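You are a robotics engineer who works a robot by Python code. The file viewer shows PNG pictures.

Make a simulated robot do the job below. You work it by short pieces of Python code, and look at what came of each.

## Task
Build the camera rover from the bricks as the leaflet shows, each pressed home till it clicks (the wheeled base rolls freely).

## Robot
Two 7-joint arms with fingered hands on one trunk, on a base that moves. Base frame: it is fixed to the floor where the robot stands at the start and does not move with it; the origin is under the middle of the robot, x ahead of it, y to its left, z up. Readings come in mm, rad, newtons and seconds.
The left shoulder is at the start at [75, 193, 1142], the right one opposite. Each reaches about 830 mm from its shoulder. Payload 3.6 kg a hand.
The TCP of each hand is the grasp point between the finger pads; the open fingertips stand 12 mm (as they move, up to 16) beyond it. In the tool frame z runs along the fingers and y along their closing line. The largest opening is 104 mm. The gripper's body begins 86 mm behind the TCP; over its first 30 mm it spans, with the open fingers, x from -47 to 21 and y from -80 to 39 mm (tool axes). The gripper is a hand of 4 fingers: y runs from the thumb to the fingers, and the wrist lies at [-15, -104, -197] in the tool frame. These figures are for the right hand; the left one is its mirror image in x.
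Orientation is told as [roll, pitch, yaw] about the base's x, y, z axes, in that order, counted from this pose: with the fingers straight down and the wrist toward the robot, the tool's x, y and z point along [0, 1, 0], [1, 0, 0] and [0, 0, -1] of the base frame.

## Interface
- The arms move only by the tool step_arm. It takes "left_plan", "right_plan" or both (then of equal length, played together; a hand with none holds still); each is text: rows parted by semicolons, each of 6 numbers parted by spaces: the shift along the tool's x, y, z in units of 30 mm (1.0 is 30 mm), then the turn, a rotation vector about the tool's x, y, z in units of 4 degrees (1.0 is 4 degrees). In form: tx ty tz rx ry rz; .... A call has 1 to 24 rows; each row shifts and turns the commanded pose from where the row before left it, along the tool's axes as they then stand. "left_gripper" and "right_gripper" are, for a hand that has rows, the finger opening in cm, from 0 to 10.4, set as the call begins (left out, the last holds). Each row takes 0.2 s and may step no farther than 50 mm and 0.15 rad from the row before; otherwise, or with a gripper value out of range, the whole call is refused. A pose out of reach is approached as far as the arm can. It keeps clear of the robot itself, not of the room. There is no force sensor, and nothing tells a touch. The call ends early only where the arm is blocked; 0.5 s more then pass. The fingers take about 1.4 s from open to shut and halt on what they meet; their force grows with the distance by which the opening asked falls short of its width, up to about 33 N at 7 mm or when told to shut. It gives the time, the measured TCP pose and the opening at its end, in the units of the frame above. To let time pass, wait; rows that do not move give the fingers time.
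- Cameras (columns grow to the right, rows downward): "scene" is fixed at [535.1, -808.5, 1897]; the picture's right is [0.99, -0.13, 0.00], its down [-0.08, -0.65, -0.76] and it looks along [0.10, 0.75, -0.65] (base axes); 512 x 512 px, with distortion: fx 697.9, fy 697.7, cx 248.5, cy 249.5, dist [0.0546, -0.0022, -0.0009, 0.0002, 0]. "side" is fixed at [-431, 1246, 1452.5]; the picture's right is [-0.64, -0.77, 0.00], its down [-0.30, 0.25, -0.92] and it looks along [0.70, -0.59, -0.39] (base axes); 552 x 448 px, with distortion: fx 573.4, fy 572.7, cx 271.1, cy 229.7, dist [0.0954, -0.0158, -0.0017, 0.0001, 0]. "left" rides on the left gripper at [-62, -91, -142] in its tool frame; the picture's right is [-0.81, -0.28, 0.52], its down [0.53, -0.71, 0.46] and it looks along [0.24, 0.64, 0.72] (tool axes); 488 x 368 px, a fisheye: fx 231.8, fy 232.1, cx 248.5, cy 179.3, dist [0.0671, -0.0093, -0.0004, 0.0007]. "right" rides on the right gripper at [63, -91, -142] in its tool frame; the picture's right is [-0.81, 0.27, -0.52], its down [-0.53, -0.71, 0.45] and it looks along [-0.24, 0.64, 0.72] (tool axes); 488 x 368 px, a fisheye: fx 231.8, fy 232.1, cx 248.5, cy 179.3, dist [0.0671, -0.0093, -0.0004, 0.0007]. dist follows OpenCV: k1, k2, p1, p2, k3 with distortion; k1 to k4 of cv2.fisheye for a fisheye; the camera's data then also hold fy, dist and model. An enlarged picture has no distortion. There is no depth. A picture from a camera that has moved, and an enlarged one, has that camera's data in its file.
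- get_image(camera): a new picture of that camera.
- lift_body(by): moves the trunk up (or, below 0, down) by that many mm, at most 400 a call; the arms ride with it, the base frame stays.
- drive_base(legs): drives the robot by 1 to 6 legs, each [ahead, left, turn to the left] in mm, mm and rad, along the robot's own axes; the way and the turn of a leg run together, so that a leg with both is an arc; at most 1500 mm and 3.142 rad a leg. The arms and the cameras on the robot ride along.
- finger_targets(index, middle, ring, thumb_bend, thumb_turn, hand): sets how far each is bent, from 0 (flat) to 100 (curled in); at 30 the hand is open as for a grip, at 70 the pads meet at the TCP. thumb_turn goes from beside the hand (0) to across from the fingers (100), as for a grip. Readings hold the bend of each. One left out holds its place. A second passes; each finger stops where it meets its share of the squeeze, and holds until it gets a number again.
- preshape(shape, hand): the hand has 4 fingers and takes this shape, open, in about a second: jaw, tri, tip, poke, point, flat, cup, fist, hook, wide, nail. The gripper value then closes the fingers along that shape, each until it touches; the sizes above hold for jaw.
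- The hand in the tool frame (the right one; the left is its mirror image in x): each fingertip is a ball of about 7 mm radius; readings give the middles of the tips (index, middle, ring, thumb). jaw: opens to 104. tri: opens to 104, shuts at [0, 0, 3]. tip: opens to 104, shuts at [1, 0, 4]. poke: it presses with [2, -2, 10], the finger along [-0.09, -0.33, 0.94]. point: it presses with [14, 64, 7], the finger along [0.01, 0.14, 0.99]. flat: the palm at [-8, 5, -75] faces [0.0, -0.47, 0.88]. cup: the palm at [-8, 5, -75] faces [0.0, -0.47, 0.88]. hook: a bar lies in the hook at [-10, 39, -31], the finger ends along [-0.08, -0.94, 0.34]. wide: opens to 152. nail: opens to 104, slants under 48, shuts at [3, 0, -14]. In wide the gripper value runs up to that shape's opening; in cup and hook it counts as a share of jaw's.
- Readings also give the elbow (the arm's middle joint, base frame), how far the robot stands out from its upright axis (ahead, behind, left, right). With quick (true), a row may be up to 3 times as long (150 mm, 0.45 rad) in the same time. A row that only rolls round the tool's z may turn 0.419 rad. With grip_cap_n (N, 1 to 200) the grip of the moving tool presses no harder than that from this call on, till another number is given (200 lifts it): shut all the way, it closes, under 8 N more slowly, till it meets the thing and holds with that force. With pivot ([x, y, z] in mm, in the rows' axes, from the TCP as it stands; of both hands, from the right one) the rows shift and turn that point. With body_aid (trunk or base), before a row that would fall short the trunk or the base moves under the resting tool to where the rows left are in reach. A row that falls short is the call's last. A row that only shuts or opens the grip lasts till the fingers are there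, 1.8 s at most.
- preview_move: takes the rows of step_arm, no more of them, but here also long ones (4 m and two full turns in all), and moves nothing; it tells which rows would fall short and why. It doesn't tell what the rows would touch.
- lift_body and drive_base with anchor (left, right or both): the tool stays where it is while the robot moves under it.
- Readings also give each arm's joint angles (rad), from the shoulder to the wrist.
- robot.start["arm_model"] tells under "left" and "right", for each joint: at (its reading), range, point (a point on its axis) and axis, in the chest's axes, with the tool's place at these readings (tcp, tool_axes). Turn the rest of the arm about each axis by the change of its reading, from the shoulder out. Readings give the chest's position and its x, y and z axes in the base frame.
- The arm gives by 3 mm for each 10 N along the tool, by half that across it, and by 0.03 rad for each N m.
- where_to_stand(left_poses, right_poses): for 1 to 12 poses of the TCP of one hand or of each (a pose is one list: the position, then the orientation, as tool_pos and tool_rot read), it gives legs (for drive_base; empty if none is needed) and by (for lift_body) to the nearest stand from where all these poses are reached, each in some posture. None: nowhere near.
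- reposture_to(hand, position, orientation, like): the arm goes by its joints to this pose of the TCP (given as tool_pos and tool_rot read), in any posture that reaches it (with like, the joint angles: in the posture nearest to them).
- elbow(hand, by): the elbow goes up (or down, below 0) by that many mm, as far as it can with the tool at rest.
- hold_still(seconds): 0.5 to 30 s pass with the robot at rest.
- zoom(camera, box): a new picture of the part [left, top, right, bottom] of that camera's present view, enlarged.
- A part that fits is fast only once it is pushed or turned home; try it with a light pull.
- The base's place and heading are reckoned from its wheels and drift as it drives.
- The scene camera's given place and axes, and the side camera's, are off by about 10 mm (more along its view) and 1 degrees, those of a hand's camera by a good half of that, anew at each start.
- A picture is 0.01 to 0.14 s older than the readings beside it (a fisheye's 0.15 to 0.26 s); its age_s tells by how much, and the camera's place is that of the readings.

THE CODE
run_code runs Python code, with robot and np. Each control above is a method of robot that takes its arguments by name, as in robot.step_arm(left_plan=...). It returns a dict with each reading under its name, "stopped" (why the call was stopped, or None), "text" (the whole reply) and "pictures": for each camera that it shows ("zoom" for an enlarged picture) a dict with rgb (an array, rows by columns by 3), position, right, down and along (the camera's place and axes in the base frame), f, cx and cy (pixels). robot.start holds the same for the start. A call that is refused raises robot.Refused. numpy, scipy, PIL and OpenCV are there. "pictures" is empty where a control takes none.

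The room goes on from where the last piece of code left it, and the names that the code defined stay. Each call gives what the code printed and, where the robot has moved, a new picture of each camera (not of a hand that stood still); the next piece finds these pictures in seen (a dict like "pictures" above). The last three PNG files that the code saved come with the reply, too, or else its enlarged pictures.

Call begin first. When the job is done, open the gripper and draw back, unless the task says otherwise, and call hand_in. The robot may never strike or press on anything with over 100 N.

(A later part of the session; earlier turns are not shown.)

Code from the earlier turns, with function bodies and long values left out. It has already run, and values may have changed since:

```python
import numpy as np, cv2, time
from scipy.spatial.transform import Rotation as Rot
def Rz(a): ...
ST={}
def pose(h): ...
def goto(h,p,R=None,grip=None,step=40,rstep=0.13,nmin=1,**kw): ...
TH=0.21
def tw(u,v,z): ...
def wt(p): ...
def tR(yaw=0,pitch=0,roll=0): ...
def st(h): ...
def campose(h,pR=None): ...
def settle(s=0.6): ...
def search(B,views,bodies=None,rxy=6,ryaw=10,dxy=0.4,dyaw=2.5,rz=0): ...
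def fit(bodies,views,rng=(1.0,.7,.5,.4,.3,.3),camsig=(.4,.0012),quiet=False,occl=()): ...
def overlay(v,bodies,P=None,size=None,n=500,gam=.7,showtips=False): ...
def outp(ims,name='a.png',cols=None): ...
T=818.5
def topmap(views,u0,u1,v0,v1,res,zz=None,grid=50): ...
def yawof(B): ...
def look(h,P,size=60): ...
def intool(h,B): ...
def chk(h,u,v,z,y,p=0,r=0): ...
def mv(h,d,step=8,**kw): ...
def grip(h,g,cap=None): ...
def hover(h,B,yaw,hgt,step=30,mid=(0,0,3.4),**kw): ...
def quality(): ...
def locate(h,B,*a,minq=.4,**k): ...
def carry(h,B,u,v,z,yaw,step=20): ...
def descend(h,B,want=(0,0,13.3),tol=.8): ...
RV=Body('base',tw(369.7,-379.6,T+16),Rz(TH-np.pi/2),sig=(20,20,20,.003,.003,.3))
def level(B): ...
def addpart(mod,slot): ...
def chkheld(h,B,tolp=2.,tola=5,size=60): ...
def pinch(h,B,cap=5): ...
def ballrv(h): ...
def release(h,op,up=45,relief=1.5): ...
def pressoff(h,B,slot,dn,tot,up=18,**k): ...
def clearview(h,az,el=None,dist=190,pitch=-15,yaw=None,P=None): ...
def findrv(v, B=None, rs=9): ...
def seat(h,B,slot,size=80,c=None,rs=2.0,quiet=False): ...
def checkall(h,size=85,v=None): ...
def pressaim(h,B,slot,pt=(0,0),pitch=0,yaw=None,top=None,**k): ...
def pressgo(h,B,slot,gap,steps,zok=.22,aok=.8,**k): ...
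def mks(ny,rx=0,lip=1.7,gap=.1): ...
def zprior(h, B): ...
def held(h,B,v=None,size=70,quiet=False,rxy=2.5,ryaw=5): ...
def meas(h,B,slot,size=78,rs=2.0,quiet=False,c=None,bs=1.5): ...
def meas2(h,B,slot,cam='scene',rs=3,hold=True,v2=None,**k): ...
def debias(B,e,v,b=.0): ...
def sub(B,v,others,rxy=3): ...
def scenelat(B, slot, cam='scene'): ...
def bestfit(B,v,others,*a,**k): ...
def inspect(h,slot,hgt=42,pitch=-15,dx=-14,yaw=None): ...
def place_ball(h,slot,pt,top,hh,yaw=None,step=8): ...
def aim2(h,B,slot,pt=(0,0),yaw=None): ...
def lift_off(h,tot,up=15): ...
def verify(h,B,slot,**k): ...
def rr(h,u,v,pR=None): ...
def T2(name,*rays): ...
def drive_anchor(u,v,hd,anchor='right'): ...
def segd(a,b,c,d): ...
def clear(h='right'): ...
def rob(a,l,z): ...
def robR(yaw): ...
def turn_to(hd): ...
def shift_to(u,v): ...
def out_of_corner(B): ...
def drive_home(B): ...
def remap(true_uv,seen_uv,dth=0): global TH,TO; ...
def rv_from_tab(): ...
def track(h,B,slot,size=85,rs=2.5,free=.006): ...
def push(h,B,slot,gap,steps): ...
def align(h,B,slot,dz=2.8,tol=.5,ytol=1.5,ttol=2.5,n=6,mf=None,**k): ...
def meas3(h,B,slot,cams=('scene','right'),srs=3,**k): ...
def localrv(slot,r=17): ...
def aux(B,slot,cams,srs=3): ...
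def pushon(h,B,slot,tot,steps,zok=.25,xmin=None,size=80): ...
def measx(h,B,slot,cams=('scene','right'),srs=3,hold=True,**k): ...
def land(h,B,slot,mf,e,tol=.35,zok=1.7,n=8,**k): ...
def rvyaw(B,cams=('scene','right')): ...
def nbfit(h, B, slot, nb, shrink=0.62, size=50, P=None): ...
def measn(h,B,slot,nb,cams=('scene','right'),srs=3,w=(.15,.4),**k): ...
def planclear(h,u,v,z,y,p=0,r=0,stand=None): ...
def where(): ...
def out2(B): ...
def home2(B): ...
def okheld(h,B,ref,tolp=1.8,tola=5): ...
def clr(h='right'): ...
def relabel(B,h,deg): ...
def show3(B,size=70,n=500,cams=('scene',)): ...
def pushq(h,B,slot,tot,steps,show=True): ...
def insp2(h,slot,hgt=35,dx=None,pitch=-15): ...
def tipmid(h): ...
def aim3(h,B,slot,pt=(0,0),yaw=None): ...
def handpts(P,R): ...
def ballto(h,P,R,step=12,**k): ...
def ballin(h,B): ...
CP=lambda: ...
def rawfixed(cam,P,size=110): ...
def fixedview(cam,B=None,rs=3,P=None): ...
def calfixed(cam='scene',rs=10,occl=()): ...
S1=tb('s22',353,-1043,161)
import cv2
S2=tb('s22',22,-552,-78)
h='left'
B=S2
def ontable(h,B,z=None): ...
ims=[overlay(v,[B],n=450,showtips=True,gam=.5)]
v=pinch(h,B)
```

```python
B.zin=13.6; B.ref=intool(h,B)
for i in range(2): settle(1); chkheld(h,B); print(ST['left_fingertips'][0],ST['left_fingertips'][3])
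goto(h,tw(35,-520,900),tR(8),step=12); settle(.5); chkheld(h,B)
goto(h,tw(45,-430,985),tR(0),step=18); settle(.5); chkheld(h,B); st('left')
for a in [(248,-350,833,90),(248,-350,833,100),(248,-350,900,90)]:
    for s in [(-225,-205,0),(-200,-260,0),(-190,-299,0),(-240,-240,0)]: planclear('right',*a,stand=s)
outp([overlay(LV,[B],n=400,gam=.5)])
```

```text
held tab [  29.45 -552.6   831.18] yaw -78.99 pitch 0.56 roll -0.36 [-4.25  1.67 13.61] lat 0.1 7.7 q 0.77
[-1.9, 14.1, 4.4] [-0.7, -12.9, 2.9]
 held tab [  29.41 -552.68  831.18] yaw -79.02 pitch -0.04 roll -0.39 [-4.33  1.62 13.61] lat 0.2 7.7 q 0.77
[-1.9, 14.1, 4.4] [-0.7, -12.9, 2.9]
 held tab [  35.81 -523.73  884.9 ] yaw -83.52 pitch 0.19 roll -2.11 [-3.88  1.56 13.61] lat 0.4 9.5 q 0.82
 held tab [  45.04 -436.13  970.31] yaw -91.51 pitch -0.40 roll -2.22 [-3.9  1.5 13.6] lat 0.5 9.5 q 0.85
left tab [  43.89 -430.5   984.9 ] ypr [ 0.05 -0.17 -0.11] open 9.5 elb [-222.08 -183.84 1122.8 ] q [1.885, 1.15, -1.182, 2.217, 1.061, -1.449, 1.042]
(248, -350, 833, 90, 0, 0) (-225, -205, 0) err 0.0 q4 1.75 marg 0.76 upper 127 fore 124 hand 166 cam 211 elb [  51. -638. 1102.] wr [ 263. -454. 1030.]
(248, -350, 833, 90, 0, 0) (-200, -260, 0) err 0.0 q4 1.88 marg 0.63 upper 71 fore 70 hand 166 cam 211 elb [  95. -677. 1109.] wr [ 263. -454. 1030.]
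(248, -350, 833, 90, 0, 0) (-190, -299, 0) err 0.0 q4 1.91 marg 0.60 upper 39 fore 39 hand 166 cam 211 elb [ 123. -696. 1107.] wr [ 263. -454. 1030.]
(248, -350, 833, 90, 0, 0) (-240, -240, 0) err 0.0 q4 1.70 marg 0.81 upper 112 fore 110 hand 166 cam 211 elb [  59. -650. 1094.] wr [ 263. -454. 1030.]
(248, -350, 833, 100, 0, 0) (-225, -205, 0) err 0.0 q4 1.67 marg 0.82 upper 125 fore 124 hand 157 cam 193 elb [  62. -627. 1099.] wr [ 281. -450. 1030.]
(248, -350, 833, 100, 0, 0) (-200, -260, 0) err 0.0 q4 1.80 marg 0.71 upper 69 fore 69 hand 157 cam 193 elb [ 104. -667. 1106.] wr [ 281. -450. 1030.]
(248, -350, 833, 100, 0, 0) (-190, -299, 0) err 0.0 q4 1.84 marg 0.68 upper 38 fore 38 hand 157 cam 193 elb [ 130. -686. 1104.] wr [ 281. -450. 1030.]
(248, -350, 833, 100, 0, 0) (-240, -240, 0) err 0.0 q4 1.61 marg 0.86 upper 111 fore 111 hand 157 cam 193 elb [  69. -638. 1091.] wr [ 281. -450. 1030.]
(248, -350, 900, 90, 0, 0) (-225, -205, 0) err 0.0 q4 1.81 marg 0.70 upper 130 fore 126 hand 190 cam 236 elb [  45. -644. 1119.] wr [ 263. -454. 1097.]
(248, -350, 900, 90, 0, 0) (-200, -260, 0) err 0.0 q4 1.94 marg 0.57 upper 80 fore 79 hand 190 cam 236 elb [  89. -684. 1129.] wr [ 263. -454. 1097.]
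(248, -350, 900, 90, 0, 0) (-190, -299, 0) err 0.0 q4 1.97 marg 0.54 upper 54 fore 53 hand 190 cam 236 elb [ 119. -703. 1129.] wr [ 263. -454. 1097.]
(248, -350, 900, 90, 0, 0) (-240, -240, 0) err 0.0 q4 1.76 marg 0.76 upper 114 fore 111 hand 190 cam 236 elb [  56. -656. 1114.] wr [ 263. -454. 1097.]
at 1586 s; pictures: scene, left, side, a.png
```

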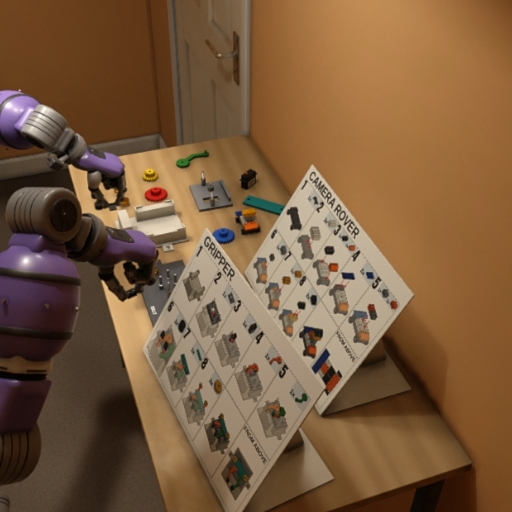

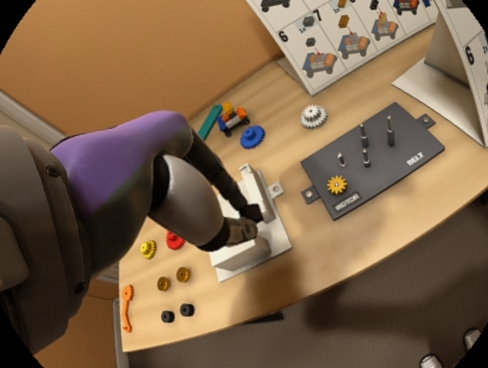

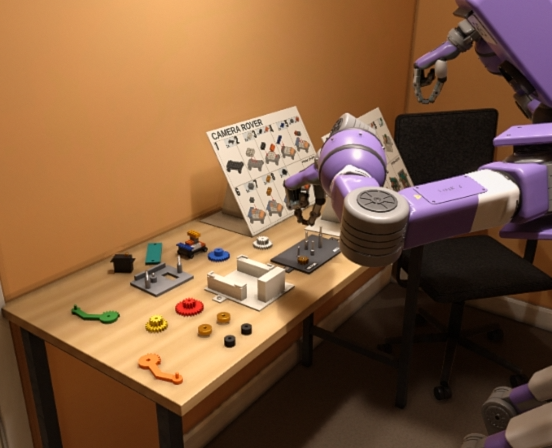

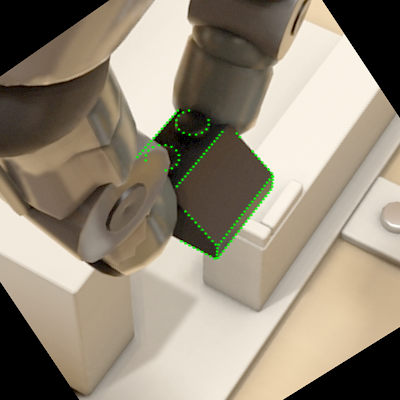

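```python
for a in [(248,-350,833,-90),(248,-350,833,-80),(377,-401,880,-2)]:
    for s in [(-225,-205,0),(-235,-205,0),(-240,-240,0),(-225,-230,0)]: planclear('left',*a,stand=s)
print(ST['stands out'])
```

```text
(248, -350, 833, -90, 0, 0) (-225, -205, 0) err 0.0 q4 1.48 marg 0.61 upper 627 fore 340 hand 217 cam 347 elb [ 151.   21. 1047.] wr [ 263. -245. 1030.]
(248, -350, 833, -90, 0, 0) (-235, -205, 0) err 0.0 q4 1.43 marg 0.60 upper 628 fore 340 hand 217 cam 347 elb [ 145.   17. 1058.] wr [ 263. -245. 1030.]
(248, -350, 833, -90, 0, 0) (-240, -240, 0) err 0.0 q4 1.49 marg 0.69 upper 625 fore 340 hand 217 cam 347 elb [ 131.   12. 1044.] wr [ 263. -245. 1030.]
(248, -350, 833, -90, 0, 0) (-225, -230, 0) err 0.0 q4 1.54 marg 0.69 upper 627 fore 340 hand 217 cam 347 elb [ 148.   20. 1048.] wr [ 263. -245. 1030.]
(248, -350, 833, -80, 0, 0) (-225, -205, 0) err 0.0 q4 1.56 marg 0.63 upper 636 fore 347 hand 217 cam 344 elb [ 155.   29. 1064.] wr [ 245. -244. 1030.]
(248, -350, 833, -80, 0, 0) (-235, -205, 0) err 0.0 q4 1.52 marg 0.62 upper 636 fore 347 hand 217 cam 344 elb [ 146.   26. 1063.] wr [ 245. -244. 1030.]
(248, -350, 833, -80, 0, 0) (-240, -240, 0) err 0.0 q4 1.58 marg 0.72 upper 634 fore 347 hand 217 cam 344 elb [ 130.   21. 1045.] wr [ 245. -244. 1030.]
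(248, -350, 833, -80, 0, 0) (-225, -230, 0) err 0.0 q4 1.63 marg 0.71 upper 635 fore 347 hand 217 cam 344 elb [ 150.   28. 1060.] wr [ 245. -244. 1030.]
(377, -401, 880, -2, 0, 0) (-225, -205, 0) err 0.0 q4 0.94 marg 0.14 upper 511 fore 226 hand 163 cam 145 elb [ 145. -124. 1102.] wr [ 273. -382. 1077.]
(377, -401, 880, -2, 0, 0) (-235, -205, 0) err 0.0 q4 0.87 marg 0.12 upper 511 fore 226 hand 163 cam 145 elb [ 132. -130. 1099.] wr [ 273. -382. 1077.]
(377, -401, 880, -2, 0, 0) (-240, -240, 0) err 0.0 q4 1.03 marg 0.25 upper 512 fore 226 hand 163 cam 145 elb [ 142. -126. 1109.] wr [ 273. -382. 1077.]
(377, -401, 880, -2, 0, 0) (-225, -230, 0) err 0.0 q4 1.07 marg 0.24 upper 511 fore 226 hand 163 cam 145 elb [ 155. -119. 1106.] wr [ 273. -382. 1077.]
[538.0, 266.0, 536.0, 542.0]
at 1586 s; pictures: none, as the robot has not moved
```

```python
goto('left',rob(480,140,1000),robR(-10),step=18); settle(.5); chkheld('left',S2)
shift_to(-450,-225); print(ST['last']['stopped']); shift_to(-232,-225); print(ST['last']['stopped']); settle(); chkheld('left',S2); chkheld('right',S1); st('left'); st('right'); clr()
vs=[look('right',tw(290,-360,T),300),look('left',tw(290,-360,T),300)]
m=[topmap([v_],170,450,-500,-220,0.5) for v_ in vs]; outp(m)
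```

```text
held tab [  23.21 -516.87  984.89] yaw -101.64 pitch 0.60 roll -2.63 [-3.86  1.52 13.61] lat 0.5 9.5 q 0.76
robot [-445. -215.    0.] -0.7
None
robot [-229. -222.    0.] -0.8
None
 held tab [250.36 -96.05 984.9 ] yaw -99.85 pitch -0.50 roll 2.92 [-4.35  1.53 13.6 ] lat 0.2 9.6 q 0.86
 held tab [ 214.64 -490.86 1154.07] yaw 105.69 pitch 0.82 roll 0.91 [ 3.91  0.09 13.81] lat 0.4 10.3 q 0.79
left tab [250.31 -89.91 999.5 ] ypr [-10.49  -0.11   0.06] open 9.6 elb [  49.86  205.18 1127.4 ] q [1.969, 0.974, -1.206, 2.276, 1.103, -1.517, 1.077]
right tab [ 216.02 -496.57 1168.9 ] ypr [14.14 -0.29 -0.11] open 10.3 elb [  -4.45 -693.05 1158.6 ] q [2.051, 1.115, -0.663, 2.0, 1.539, -1.827, 0.55]
  clear: upper 170 fore 170 hand 235 cam 347 | elbow [  -5. -693. 1154.] wrist [ 118. -537. 1365.]
at 1595 s; pictures: scene, right, left, side, a.png
```

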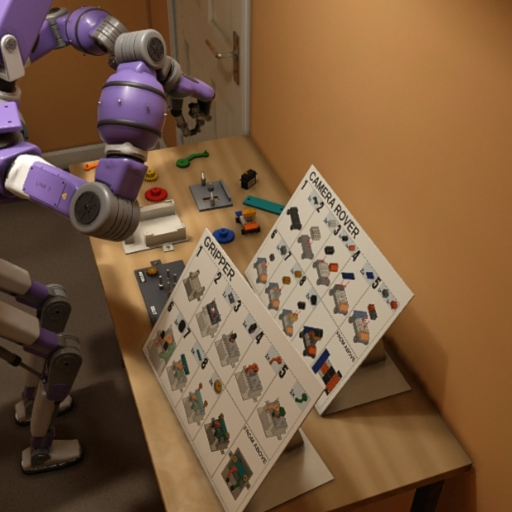

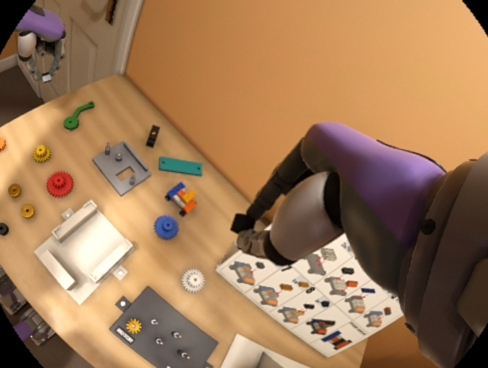

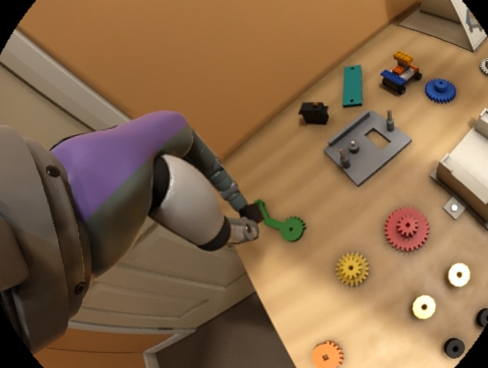

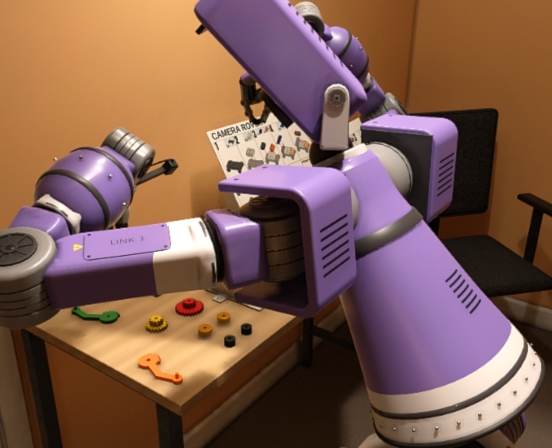

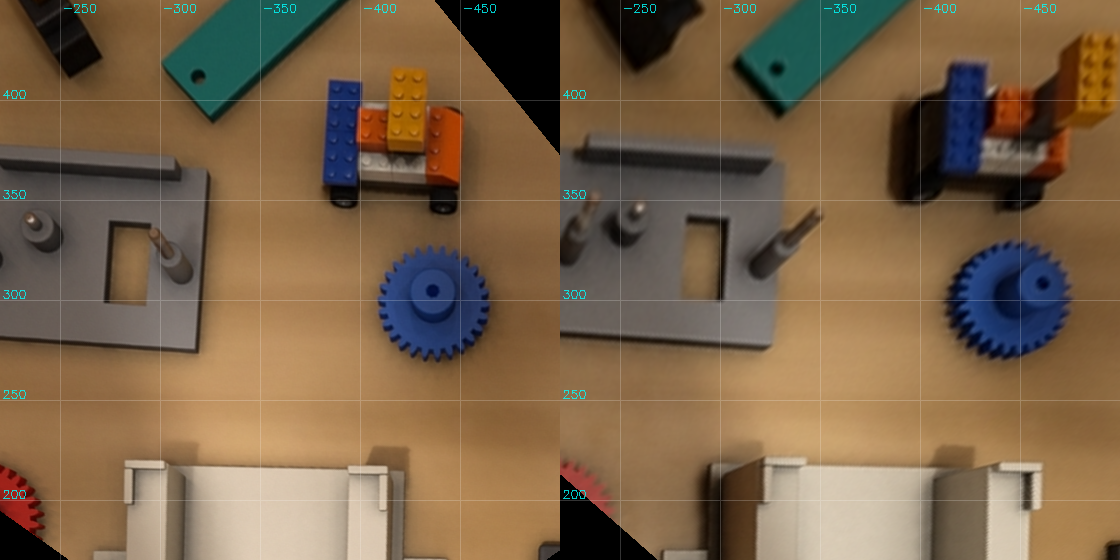

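```python
remap((272,-302),(274.5,-321),-1.2); rv_from_tab(); where()
v=look('right',RV.p+[0,0,15],130); q=findrv(v,None,8); print(q,RV.desc()); ims=[overlay(v,[RV],n=450)]
for a in [(235,-420,1080,45),(246,-360,980,75),(246,-360,880,88),(246,-360,833,88)]: planclear('right',*a)
goto('right',tw(235,-420,1080),tR(45),step=20,rstep=.08); clr(); goto('right',tw(246,-362,980),tR(75),step=20,rstep=.08); settle(); clr(); chkheld('right',S1); st('right')
m=topmap([look('right',tw(270,-350,T),260)],170,400,-460,-230,0.4); outp(ims+[cv2.resize(m,(450,450))])
```

```text
frame [265.02 816.41   0.  ] 0.1401868299202268
robot [-233. -213.    0.] 0.4
0.6915978630403108 tab [ 366.88 -397.73  834.14] yaw -92.38 pitch -0.01 roll 0.18
(235, -420, 1080, 45, 0, 0) None err 0.0 q4 2.02 marg 0.47 upper 149 fore 143 hand 224 cam 305 elb [   8. -674. 1109.] wr [ 172. -504. 1277.]
(246, -360, 980, 75, 0, 0) None err 0.0 q4 1.91 marg 0.57 upper 121 fore 121 hand 225 cam 282 elb [  38. -641. 1056.] wr [ 233. -465. 1177.]
(246, -360, 880, 88, 0, 0) None err 0.0 q4 1.79 marg 0.66 upper 121 fore 121 hand 180 cam 229 elb [  29. -633. 1021.] wr [ 257. -465. 1077.]
(246, -360, 833, 88, 0, 0) None err 0.0 q4 1.75 marg 0.74 upper 124 fore 123 hand 163 cam 210 elb [  21. -631. 1007.] wr [ 257. -465. 1030.]
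  clear: upper 149 fore 142 hand 223 cam 307 | elbow [   9. -674. 1107.] wrist [ 173. -506. 1277.]
  clear: upper 120 fore 120 hand 225 cam 281 | elbow [  37. -642. 1056.] wrist [ 233. -467. 1177.]
 held tab [ 240.25 -359.24  966.91] yaw 166.53 pitch -0.46 roll 1.41 [ 3.96  0.   13.82] lat 0.4 10.3 q 0.86
right tab [ 246.09 -360.74  981.7 ] ypr [75.1  -0.17  0.23] open 10.3 elb [  36.94 -639.85 1055.8 ] q [1.599, 0.909, -0.777, 1.908, 1.676, -1.435, -0.422]
at 1600 s; pictures: scene, right, side, a.png
```

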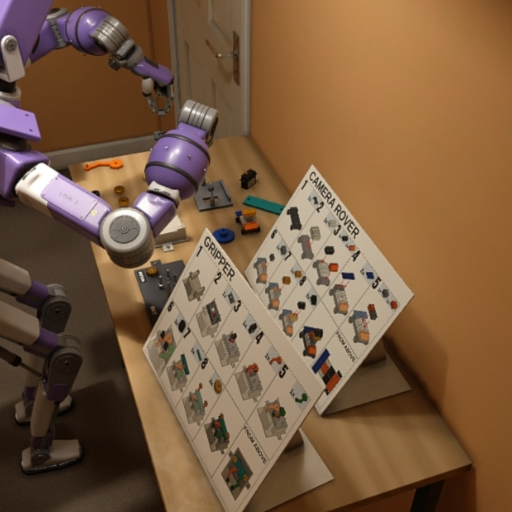

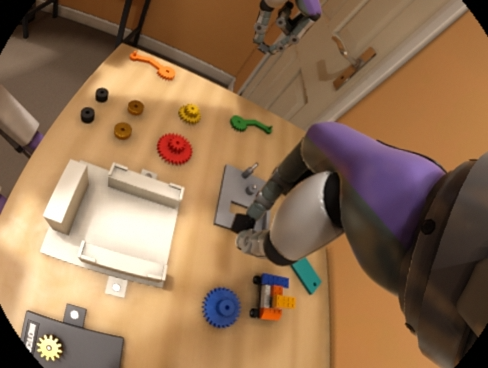

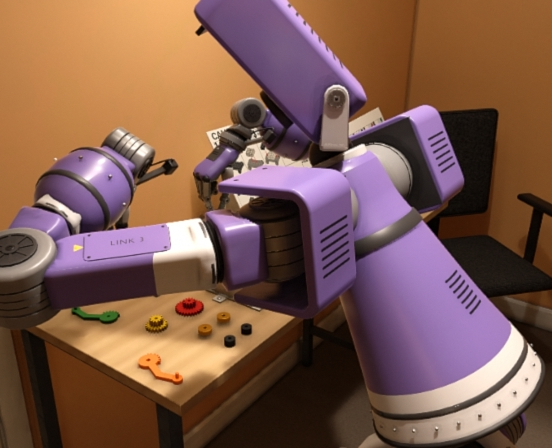

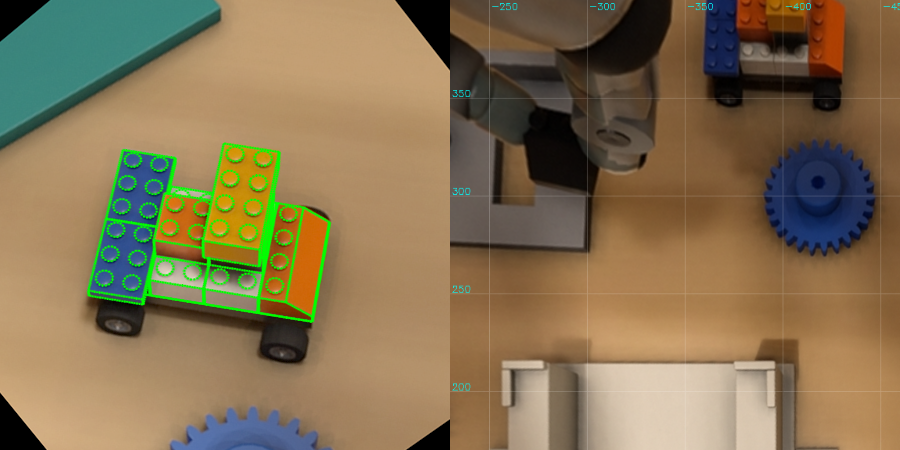

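```python
h='right'; B=S1
carry(h,B,244,-360,T+60,180,step=18); clr(); chkheld(h,B)
carry(h,B,244,-360,T+8,180,step=10); chkheld(h,B); st(h)
carry(h,B,244,-360,T+3,180,step=5); chkheld(h,B); st(h); outp([overlay(LV,[B],n=450,gam=.5)])
```

```text
clear: upper 121 fore 121 hand 179 cam 231 | elbow [  31. -631. 1018.] wrist [ 261. -470. 1088.]
 held tab [ 244.28 -360.54  878.85] yaw -179.76 pitch 0.48 roll -0.11 [ 3.91  0.05 13.82] lat 0.4 10.3 q 0.89
 held tab [ 244.19 -360.41  823.87] yaw -179.77 pitch 0.37 roll 0.04 [ 3.93 -0.03 13.8 ] lat 0.4 10.3 q 0.87
right tab [ 250.02 -360.79  838.7 ] ypr [88.74 -1.49 -0.34] open 10.3 elb [  21.07 -626.3  1003.7 ] q [1.349, 0.846, -0.86, 1.724, 1.632, -1.297, -0.908]
 held tab [ 246.3  -358.62  822.83] yaw 179.76 pitch -0.21 roll 0.28 [ 3.92 -0.02 13.8 ] lat 0.4 10.3 q 0.89
right tab [ 252.29 -358.99  837.6 ] ypr [88.17 -1.15  0.29] open 10.3 elb [  22.45 -627.3  1000.1 ] q [1.349, 0.843, -0.864, 1.719, 1.628, -1.299, -0.895]
at 1605 s; pictures: scene, right, side, a.png
```

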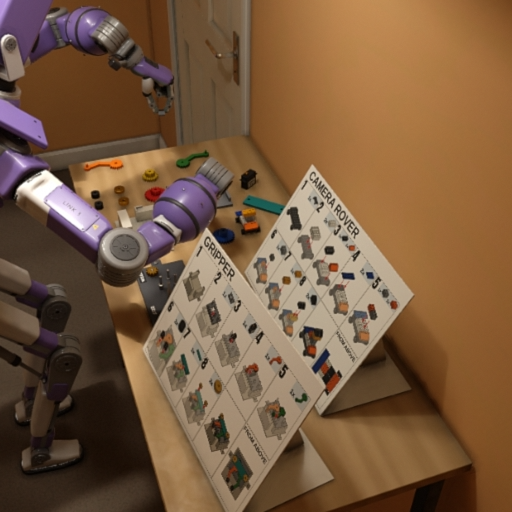

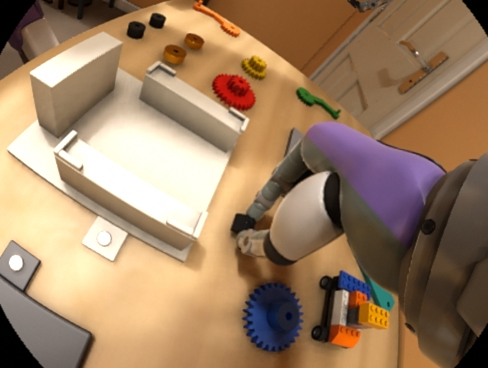

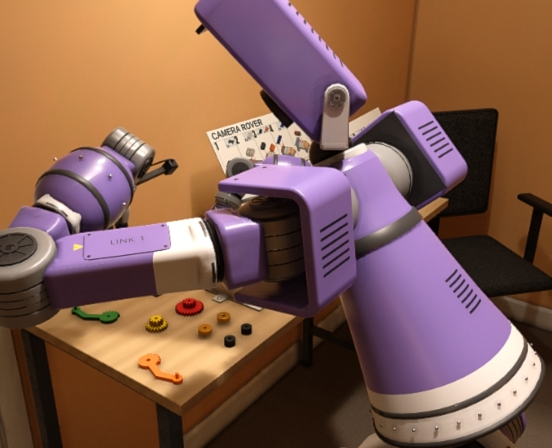

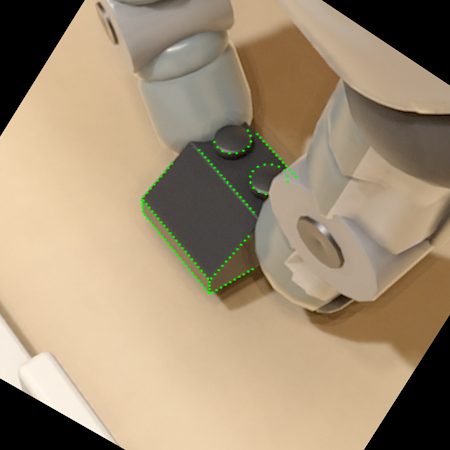

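```python
mv(h,(0,0,-3),step=2); chkheld(h,B); ims=[overlay(LV,[B],n=400,gam=.5)]
mv(h,(0,0,-1.8),step=2); chkheld(h,B); ims.append(overlay(LV,[B],n=400,gam=.5)); st(h)
grip(h,26); B.zin=None; level(B); B.sig=np.array([20,20,3,.002,.002,.3]); v=locate(h,B,rxy=2.5,ryaw=5); print(B.desc(),intool(h,B)); ims.append(overlay(v,[B],n=400,gam=.5))
mv(h,(0,0,8),step=3); mv(h,(0,0,25)); v=locate(h,B,rxy=2.5,ryaw=5); print(B.desc()); ims.append(overlay(v,[B],n=400,gam=.5)); outp(ims,cols=2)
```

```text
held tab [ 243.77 -359.29  821.33] yaw 179.71 pitch -0.36 roll 0.31 [ 3.94 -0.03 13.8 ] lat 0.4 10.3 q 0.89
 held tab [ 245.97 -358.05  818.82] yaw 179.71 pitch -0.36 roll 0.24 [ 3.94  0.   13.81] lat 0.4 10.3 q 0.88
right tab [ 251.97 -358.43  833.6 ] ypr [88.17 -1.15  0.29] open 10.3 elb [  23.9  -624.88  995.7 ] q [1.344, 0.838, -0.867, 1.714, 1.623, -1.293, -0.901]
 opening 26.6 tips [0.0, 19.8, 4.3] [-0.4, -20.3, 2.7]
 fit: ['r/0: 180 of 194']
tab [ 246.73 -358.4   817.57] yaw -179.20 pitch -0.01 roll -0.02 [ 3.24 -0.24 15.05]
 fit: ['r/0: 181 of 195']
tab [ 246.42 -358.23  816.97] yaw -179.12 pitch -0.02 roll -0.03
at 1613 s; pictures: scene, right, side, a.png
```

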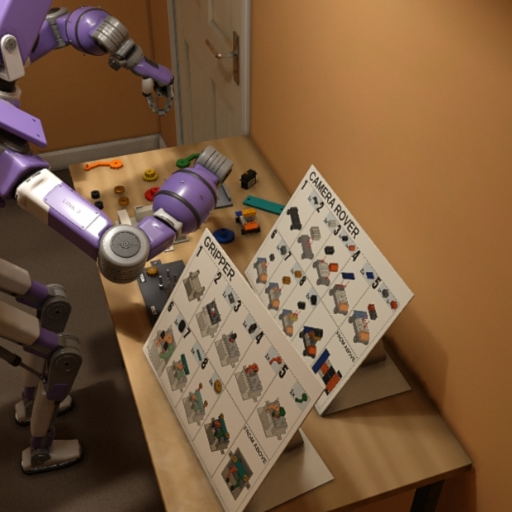

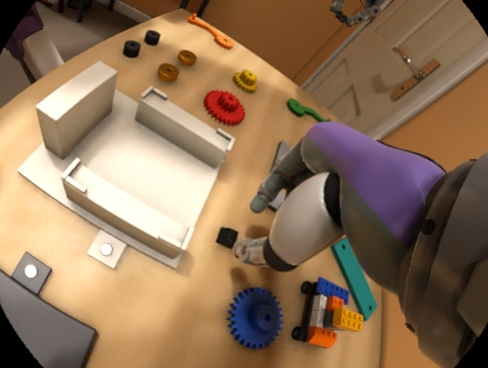

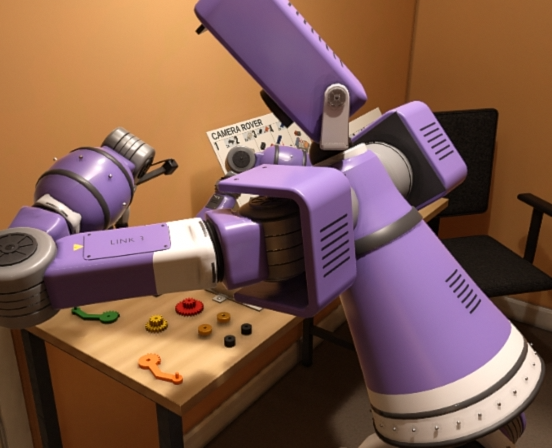

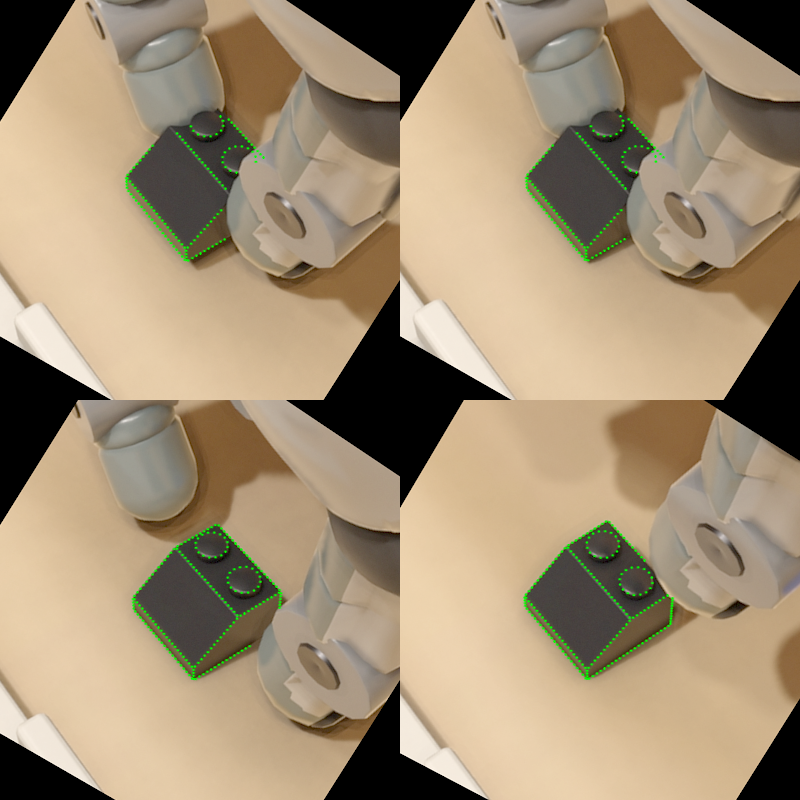

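```python
goto('right',tw(246,-365,980),tR(75),step=25); goto('right',tw(230,-440,1090),tR(45),step=25); clr(); goto('right',tw(190,-545,1150),tR(18),step=25); clr(); st('right')
h='left'; B=S2
for a in [(250,-200,990,-50),(250,-300,930,-85)]: chk('left',*a)
goto(h,tw(250,-200,990),tR(-50),step=18,rstep=.07); goto(h,tw(250,-315,930),tR(-87),step=18,rstep=.07); settle(); chkheld(h,B); st(h)
carry(h,B,246.4,-322,T+30,181,step=12); chkheld(h,B); st(h)
v=locate(h,S1,rxy=5,ryaw=2.5); print(S1.desc()); outp([overlay(look(h,(S1.p+S2.p)/2,80),[S1,S2],n=600,gam=.5)])
```

```text
clear: upper 160 fore 149 hand 219 cam 295 | elbow [  -5. -681. 1112.] wrist [ 167. -526. 1286.]
  clear: upper 230 fore 214 hand 180 cam 301 | elbow [ -73. -711. 1145.] wrist [  94. -589. 1348.]
right tab [ 190.47 -544.47 1150.3 ] ypr [17.81  0.11 -0.29] open 26.6 elb [ -71.94 -708.61 1145.8 ] q [1.868, 1.363, -0.531, 2.002, 1.662, -1.719, 0.326]
left (250, -200, 990, -50, 0, 0) err 0.0 q [ 1.95  0.68 -1.23  2.03  1.29 -1.26  0.46] marg 0.48 elb [  99.  152. 1109.] | every row is in reach
left (250, -300, 930, -85, 0, 0) err 0.0 q [ 1.85  0.36 -1.28  1.66  1.51 -1.16 -0.27] marg 0.76 elb [ 135.   63. 1071.] | every row is in reach
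 held tab [ 242.77 -316.19  915.52] yaw -178.30 pitch -0.30 roll -1.26 [-3.72  1.36 13.6 ] lat 0.7 8.7 q 0.85
left tab [ 248.2  -314.98  930.1 ] ypr [-87.04   0.11  -0.23] open 8.7 elb [ 138.6   48.4 1076.3] q [1.852, 0.318, -1.297, 1.616, 1.531, -1.154, -0.302]
 held tab [ 246.64 -321.77  849.  ] yaw -178.79 pitch -0.03 roll -0.24 [-3.68  1.38 13.61] lat 0.7 9.4 q 0.81
left tab [ 251.9  -320.25  863.6 ] ypr [-87.5   -1.2    0.23] open 9.4 elb [ 127.89   45.47 1035.  ] q [1.726, 0.309, -1.335, 1.56, 1.454, -1.052, -0.393]
 fit: ['l/0: 158 of 201']
tab [ 245.69 -360.8   817.79] yaw -179.11 pitch 0.01 roll -0.00
at 1626 s; pictures: scene, right, left, side, a.png
```

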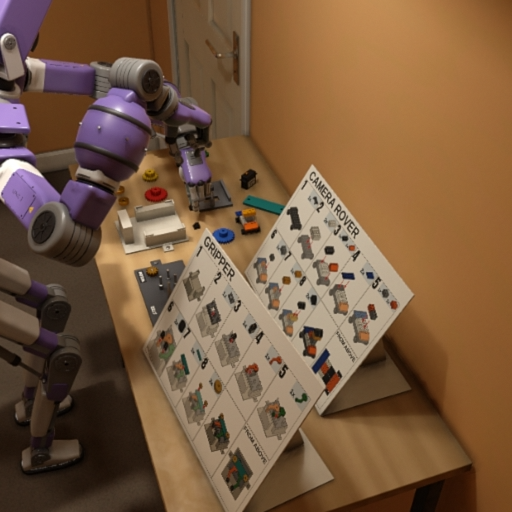

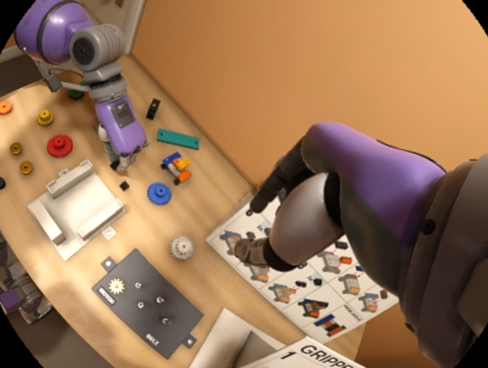

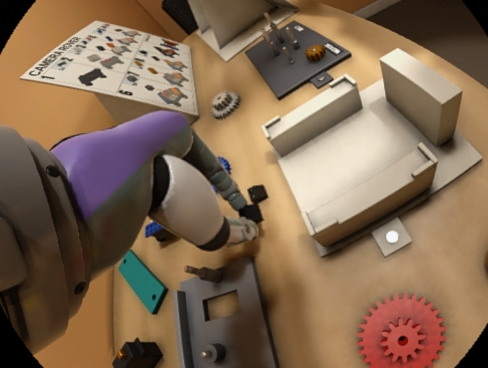

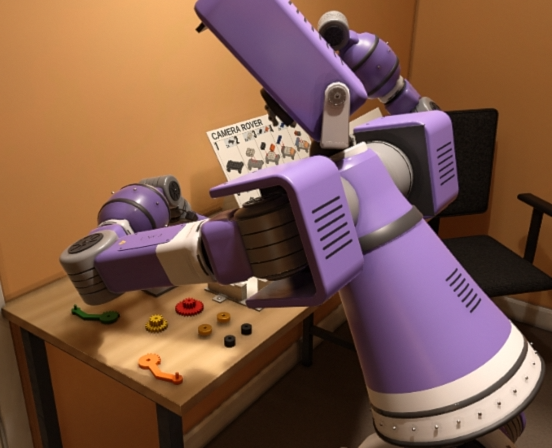

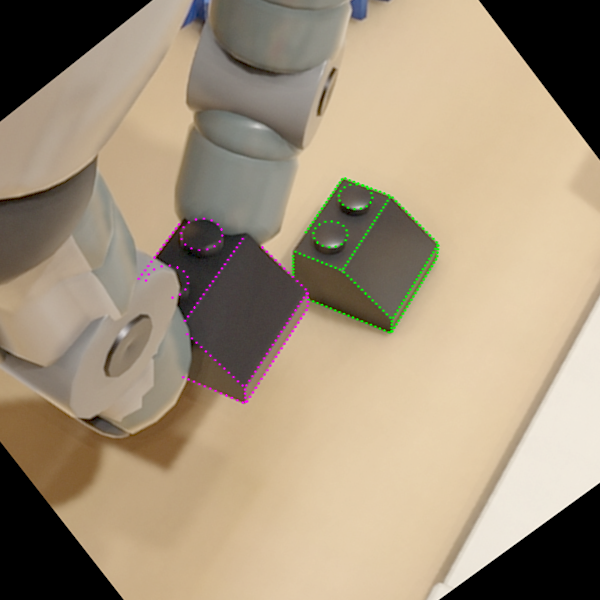

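```python
def two(h,size=85,heldB=True,zs=1.):
    # S1 on the table, S2 held or on the table; S2 in S1's frame
    if heldB:
        p,R=pose(h); S2.p=p+R@S2.rel[0]; S2.R=R@S2.rel[1]
    v=look(h,(S1.p+S2.p)/2+[0,0,4],size); globals()['LV']=v
    level(S1); S1.sig=np.array([20,20,zs,.002,.002,.3]); search(S1,[v],[S1,S2],rxy=3.5,ryaw=5); fit([S1],[v],quiet=True,occl=[S2]); fit([S1],[v],rng=(.4,.3,.3),quiet=True,occl=[S2]); q1=quality()
    if heldB: held(h,S2,v=v,quiet=True)
    else:
        level(S2); S2.sig=np.array([20,20,zs,.002,.002,.3]); search(S2,[v],[S1,S2],rxy=3.5,ryaw=5); fit([S2],[v],quiet=True,occl=[S1]); fit([S2],[v],rng=(.4,.3,.3),quiet=True,occl=[S1])
    q2=quality(); e=S1.R.T@(S2.p-S1.p); r=np.degrees(Rot.from_matrix(S1.R.T@S2.R).as_euler('xyz'))
    d=S1.R.T@(S2.p-v.pos); e0=e-d*e[2]/d[2]
    print('S1',wt(S1.p).round(1),'%.1f'%yawof(S1),'| S2 in S1',e.round(2),r.round(1),'on table',e0[:2].round(2),'q %.2f %.2f'%(q1,q2),'in',intool(h,S1).round(1),intool(h,S2).round(1)); return e,r,e0
def mvs(h,d,**k): return mv(h,Rz(-TH)@S1.R@np.array(d,float),**k)
e,r,e0=two(h); mvs(h,(-e[0],-36-e[1],8-e[2]),step=8); e,r,e0=two(h); mvs(h,(-e[0],-36-e[1],3-e[2]),step=3); e,r,e0=two(h)
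outp([overlay(LV,[S1,S2],n=600,gam=.5)])
```

```text
S1 [ 245.6 -360.7  817.9] -179.1 | S2 in S1 [ -1.63 -38.94  31.15] [-0.6 -0.2  0.4] on table [-14.27 -18.86] q 0.84 0.87 in [-6.5 39.5 45.5] [-3.7  1.3 13.6]
S1 [ 247.1 -360.3  817.8] -179.2 | S2 in S1 [ -0.74 -35.53   7.32] [-1.1  0.  -1.4] on table [ -3.74 -30.82] q 0.79 0.87 in [-5.2 36.5 21.7] [-3.3  1.2 13.6]
S1 [ 246.7 -361.   816.8] -179.5 | S2 in S1 [  0.67 -37.05   3.78] [-1.4 -0.5 -1. ] on table [ -0.89 -34.63] q 0.90 0.87 in [-4.  38.1 18.1] [-3.4  1.2 13.6]
at 1628 s; pictures: scene, left, side, a.png
```

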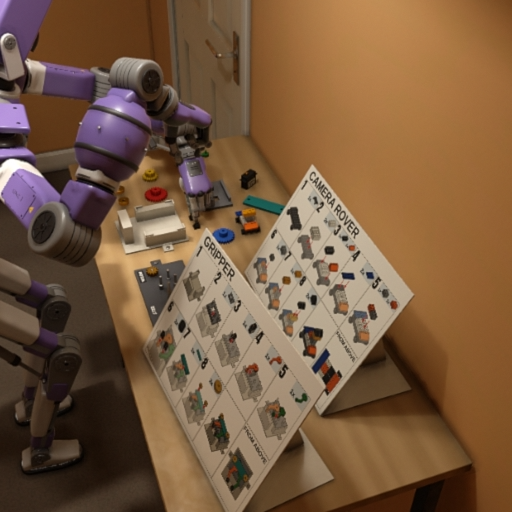

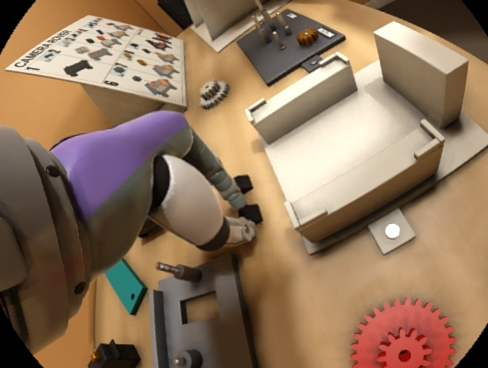

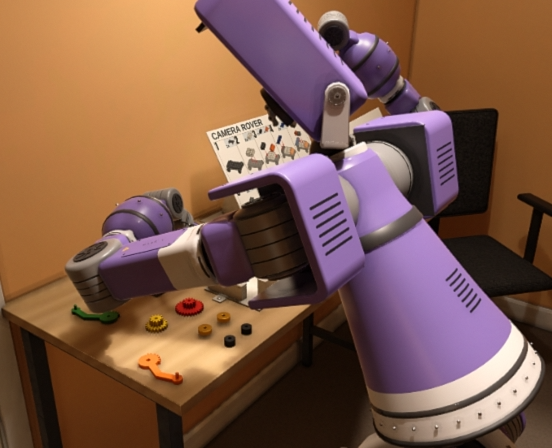

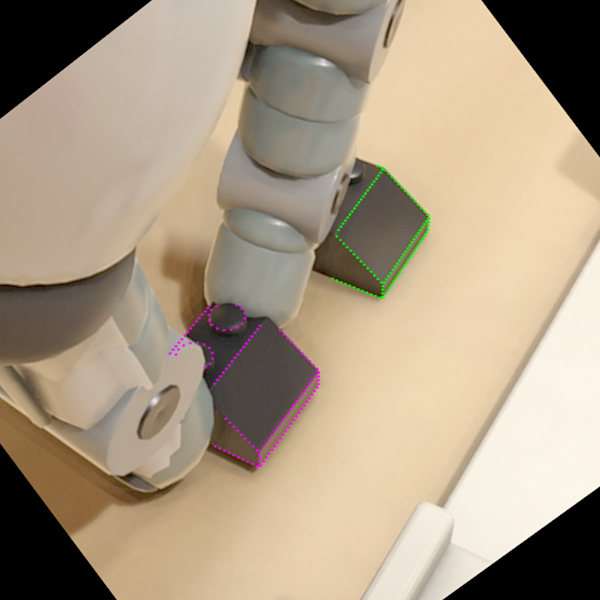

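```python
mvs(h,(-.2,0,-2.2),step=2); e,r,e0=two(h); ims=[overlay(LV,[S1,S2],n=450,gam=.5)]
mvs(h,(-.6*e0[0],0,-1.5),step=2); e,r,e0=two(h); ims.append(overlay(LV,[S1,S2],n=450,gam=.5))
outp(ims)
```

```text
S1 [ 245.7 -361.4  816. ] -179.5 | S2 in S1 [  0.92 -36.75   1.56] [-0.3 -0.9  0.6] on table [  0.28 -35.75] q 0.95 0.87 in [-4.2 38.2 15.9] [-3.8  1.5 13.6]
S1 [ 245.7 -361.6  815.7] -179.4 | S2 in S1 [  0.91 -36.91   1.8 ] [ 0.  -0.8  0.6] on table [  0.18 -35.75] q 0.92 0.83 in [-4.1 38.5 16.2] [-3.8  1.6 13.6]
at 1630 s; pictures: scene, side, a.png
```

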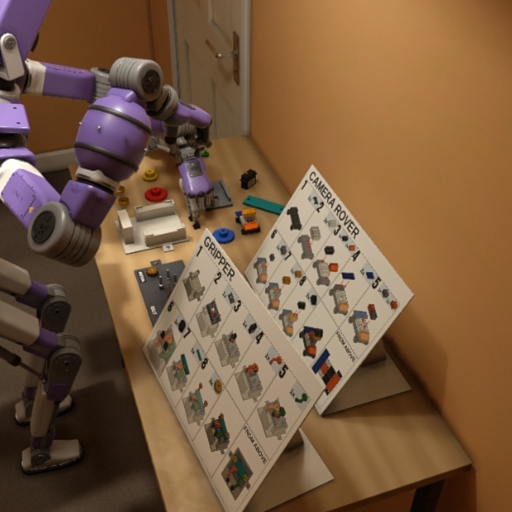

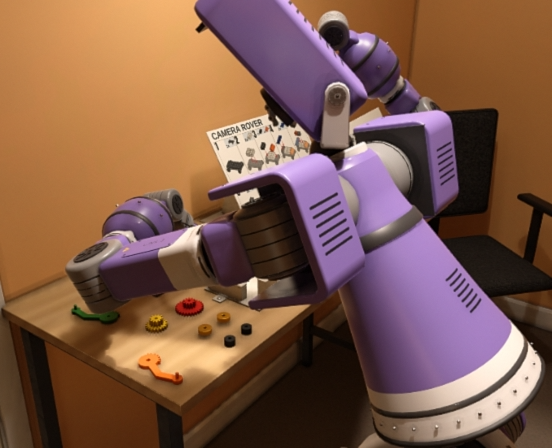

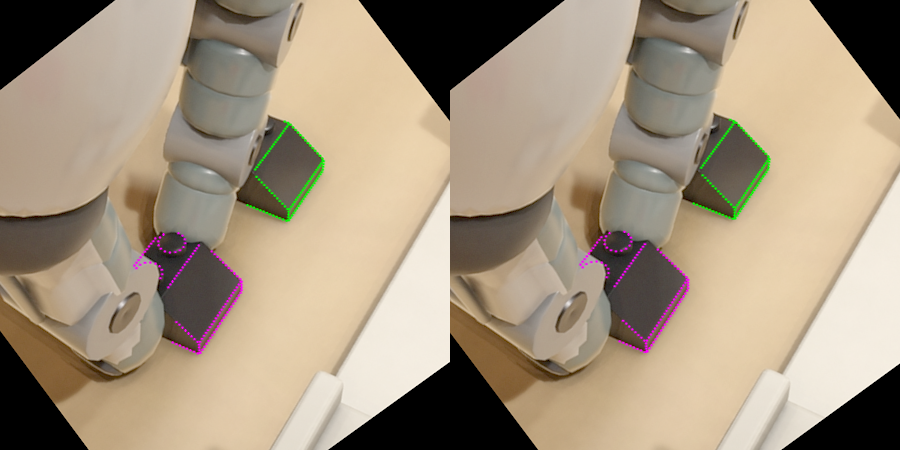

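```python
mv(h,(0,0,.6)); grip(h,21); S2.zin=None; mv(h,(0,0,6),step=2); mv(h,(0,0,14),step=5)
S2.p=S1.p+S1.R@np.array([.2,-35.8,0]); ontable(h,S1,817.5); ontable(h,S2,817.5)
e,r,e0=two(h,heldB=False); outp([overlay(LV,[S1,S2],n=600,gam=.5)])
```

```text
opening 23.0 tips [-0.8, 13.2, 2.4] [0.6, -15.7, 1.7]
S1 [ 246.8 -360.9  817.2] -179.6 | S2 in S1 [  3.25 -35.37   0.27] [-0.  -0.   1.8] on table [  3.15 -35.21] q 0.83 0.29 in [-5.4 37.2 33.5] [-7.3  1.7 32.5]
at 1636 s; pictures: scene, left, side, a.png
```

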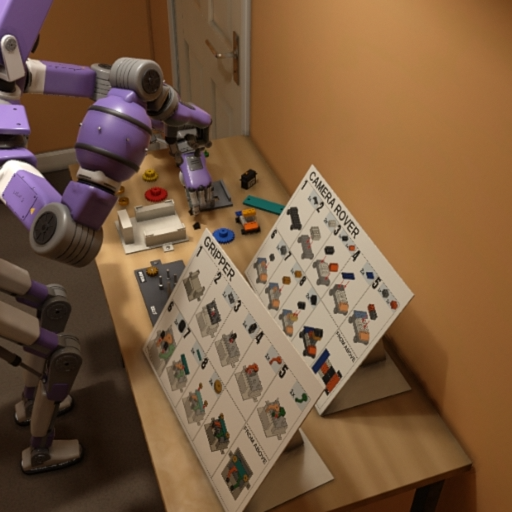

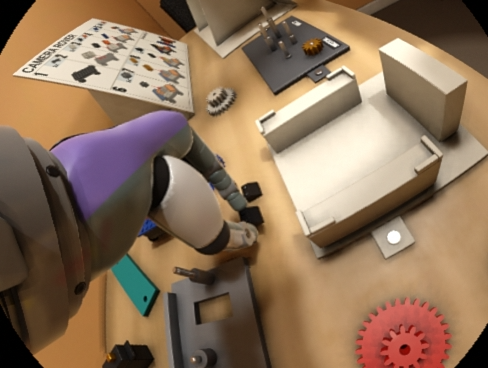

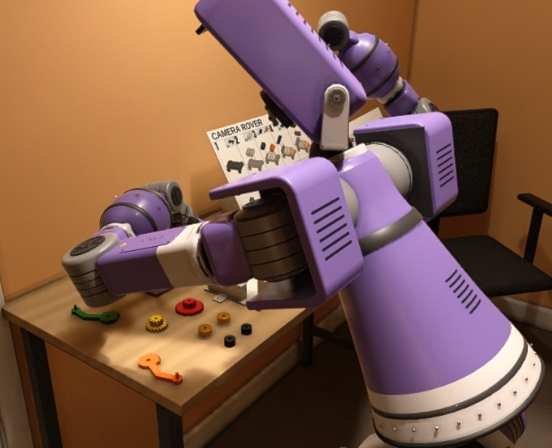

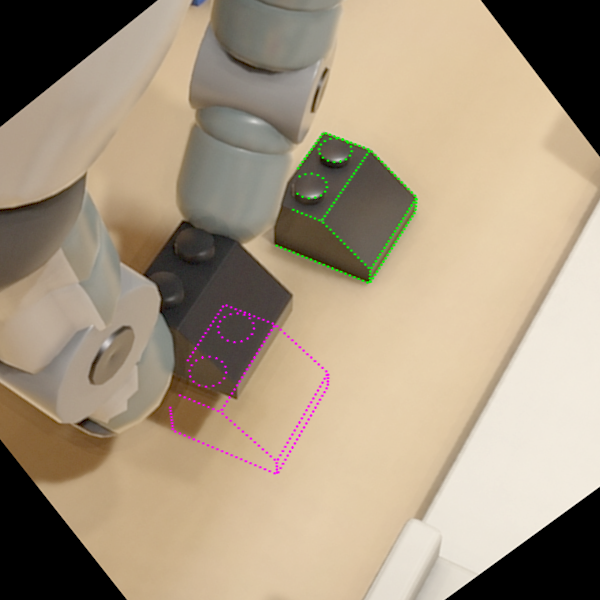

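```python
grip(h,0,5); S2.zin=13.6; S2.ref=np.array([-3.8,1.5,13.6]); v=held(h,S2,quiet=True); print(S2.desc(),intool(h,S2),quality())
e,r,e0=two(h); outp([overlay(LV,[S1,S2],n=600,gam=.5)])
```

```text
opening 13.4 tips [-1.5, 12.2, 3.9] [0.4, -13.5, 2.2]
tab [ 246.47 -321.54  836.3 ] yaw -178.51 pitch 0.65 roll -7.01 [-3.92 -1.72 13.54] 0.8455882352941176
S1 [ 246.9 -361.1  816.8] -179.8 | S2 in S1 [  0.33 -39.59  19.41] [-7.1  0.5  1.2] on table [ -7.64 -27.55] q 0.84 0.88 in [-5.3 37.4 33.8] [-3.9 -1.7 13.6]
at 1637 s; pictures: scene, side, a.png
```

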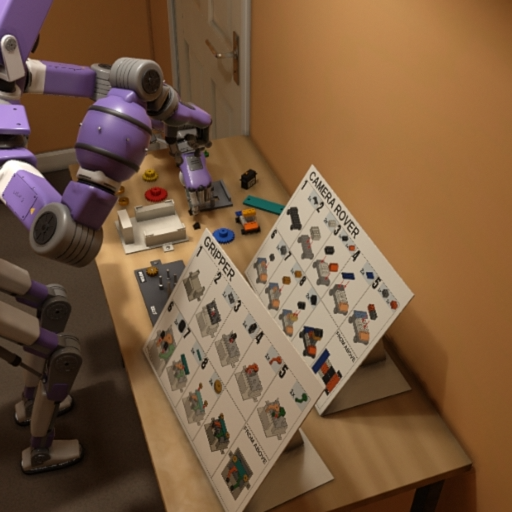

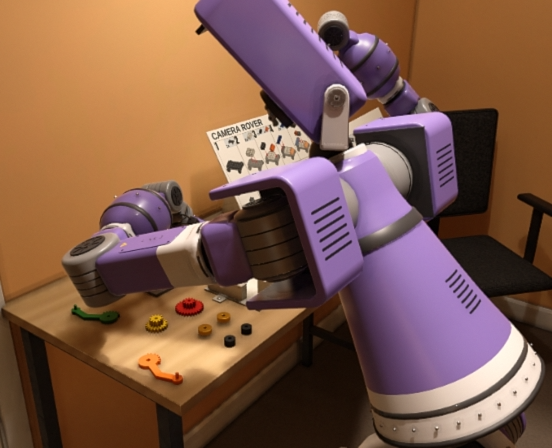

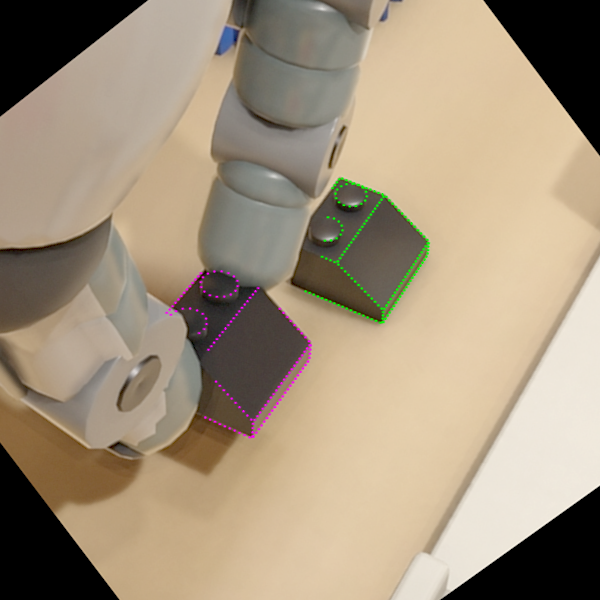

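```python
mvs(h,(-e[0],0,5-e[2]),step=5); e,r,e0=two(h)
mvs(h,(-e[0]*.7,0,-3),step=2); e,r,e0=two(h); ims=[overlay(LV,[S1,S2],n=450,gam=.5)]
mvs(h,(0,0,-1.6),step=2); e,r,e0=two(h); ims.append(overlay(LV,[S1,S2],n=450,gam=.5)); outp(ims)
```

```text
S1 [ 248.2 -361.7  816.7] -179.9 | S2 in S1 [  1.02 -40.1    5.12] [-6.8  0.3  1.3] on table [ -1.09 -36.93] q 0.82 0.85 in [-4.7 38.2 19.6] [-4.  -1.8 13.6]
S1 [ 247.5 -363.   817.4] -180.0 | S2 in S1 [ -0.02 -40.92   3.16] [-6.8 -0.3  1.1] on table [ -1.32 -38.97] q 0.84 0.87 in [-5.9 39.2 17.6] [-4.  -1.6 13.6]
S1 [ 246.9 -362.4  816.8] -179.9 | S2 in S1 [ -0.04 -39.95   1.62] [-2.6 -1.   1.2] on table [ -0.71 -38.94] q 0.86 0.79 in [-5.5 39.2 16.1] [-3.8 -0.7 13.6]
at 1641 s; pictures: scene, left, side, a.png
```

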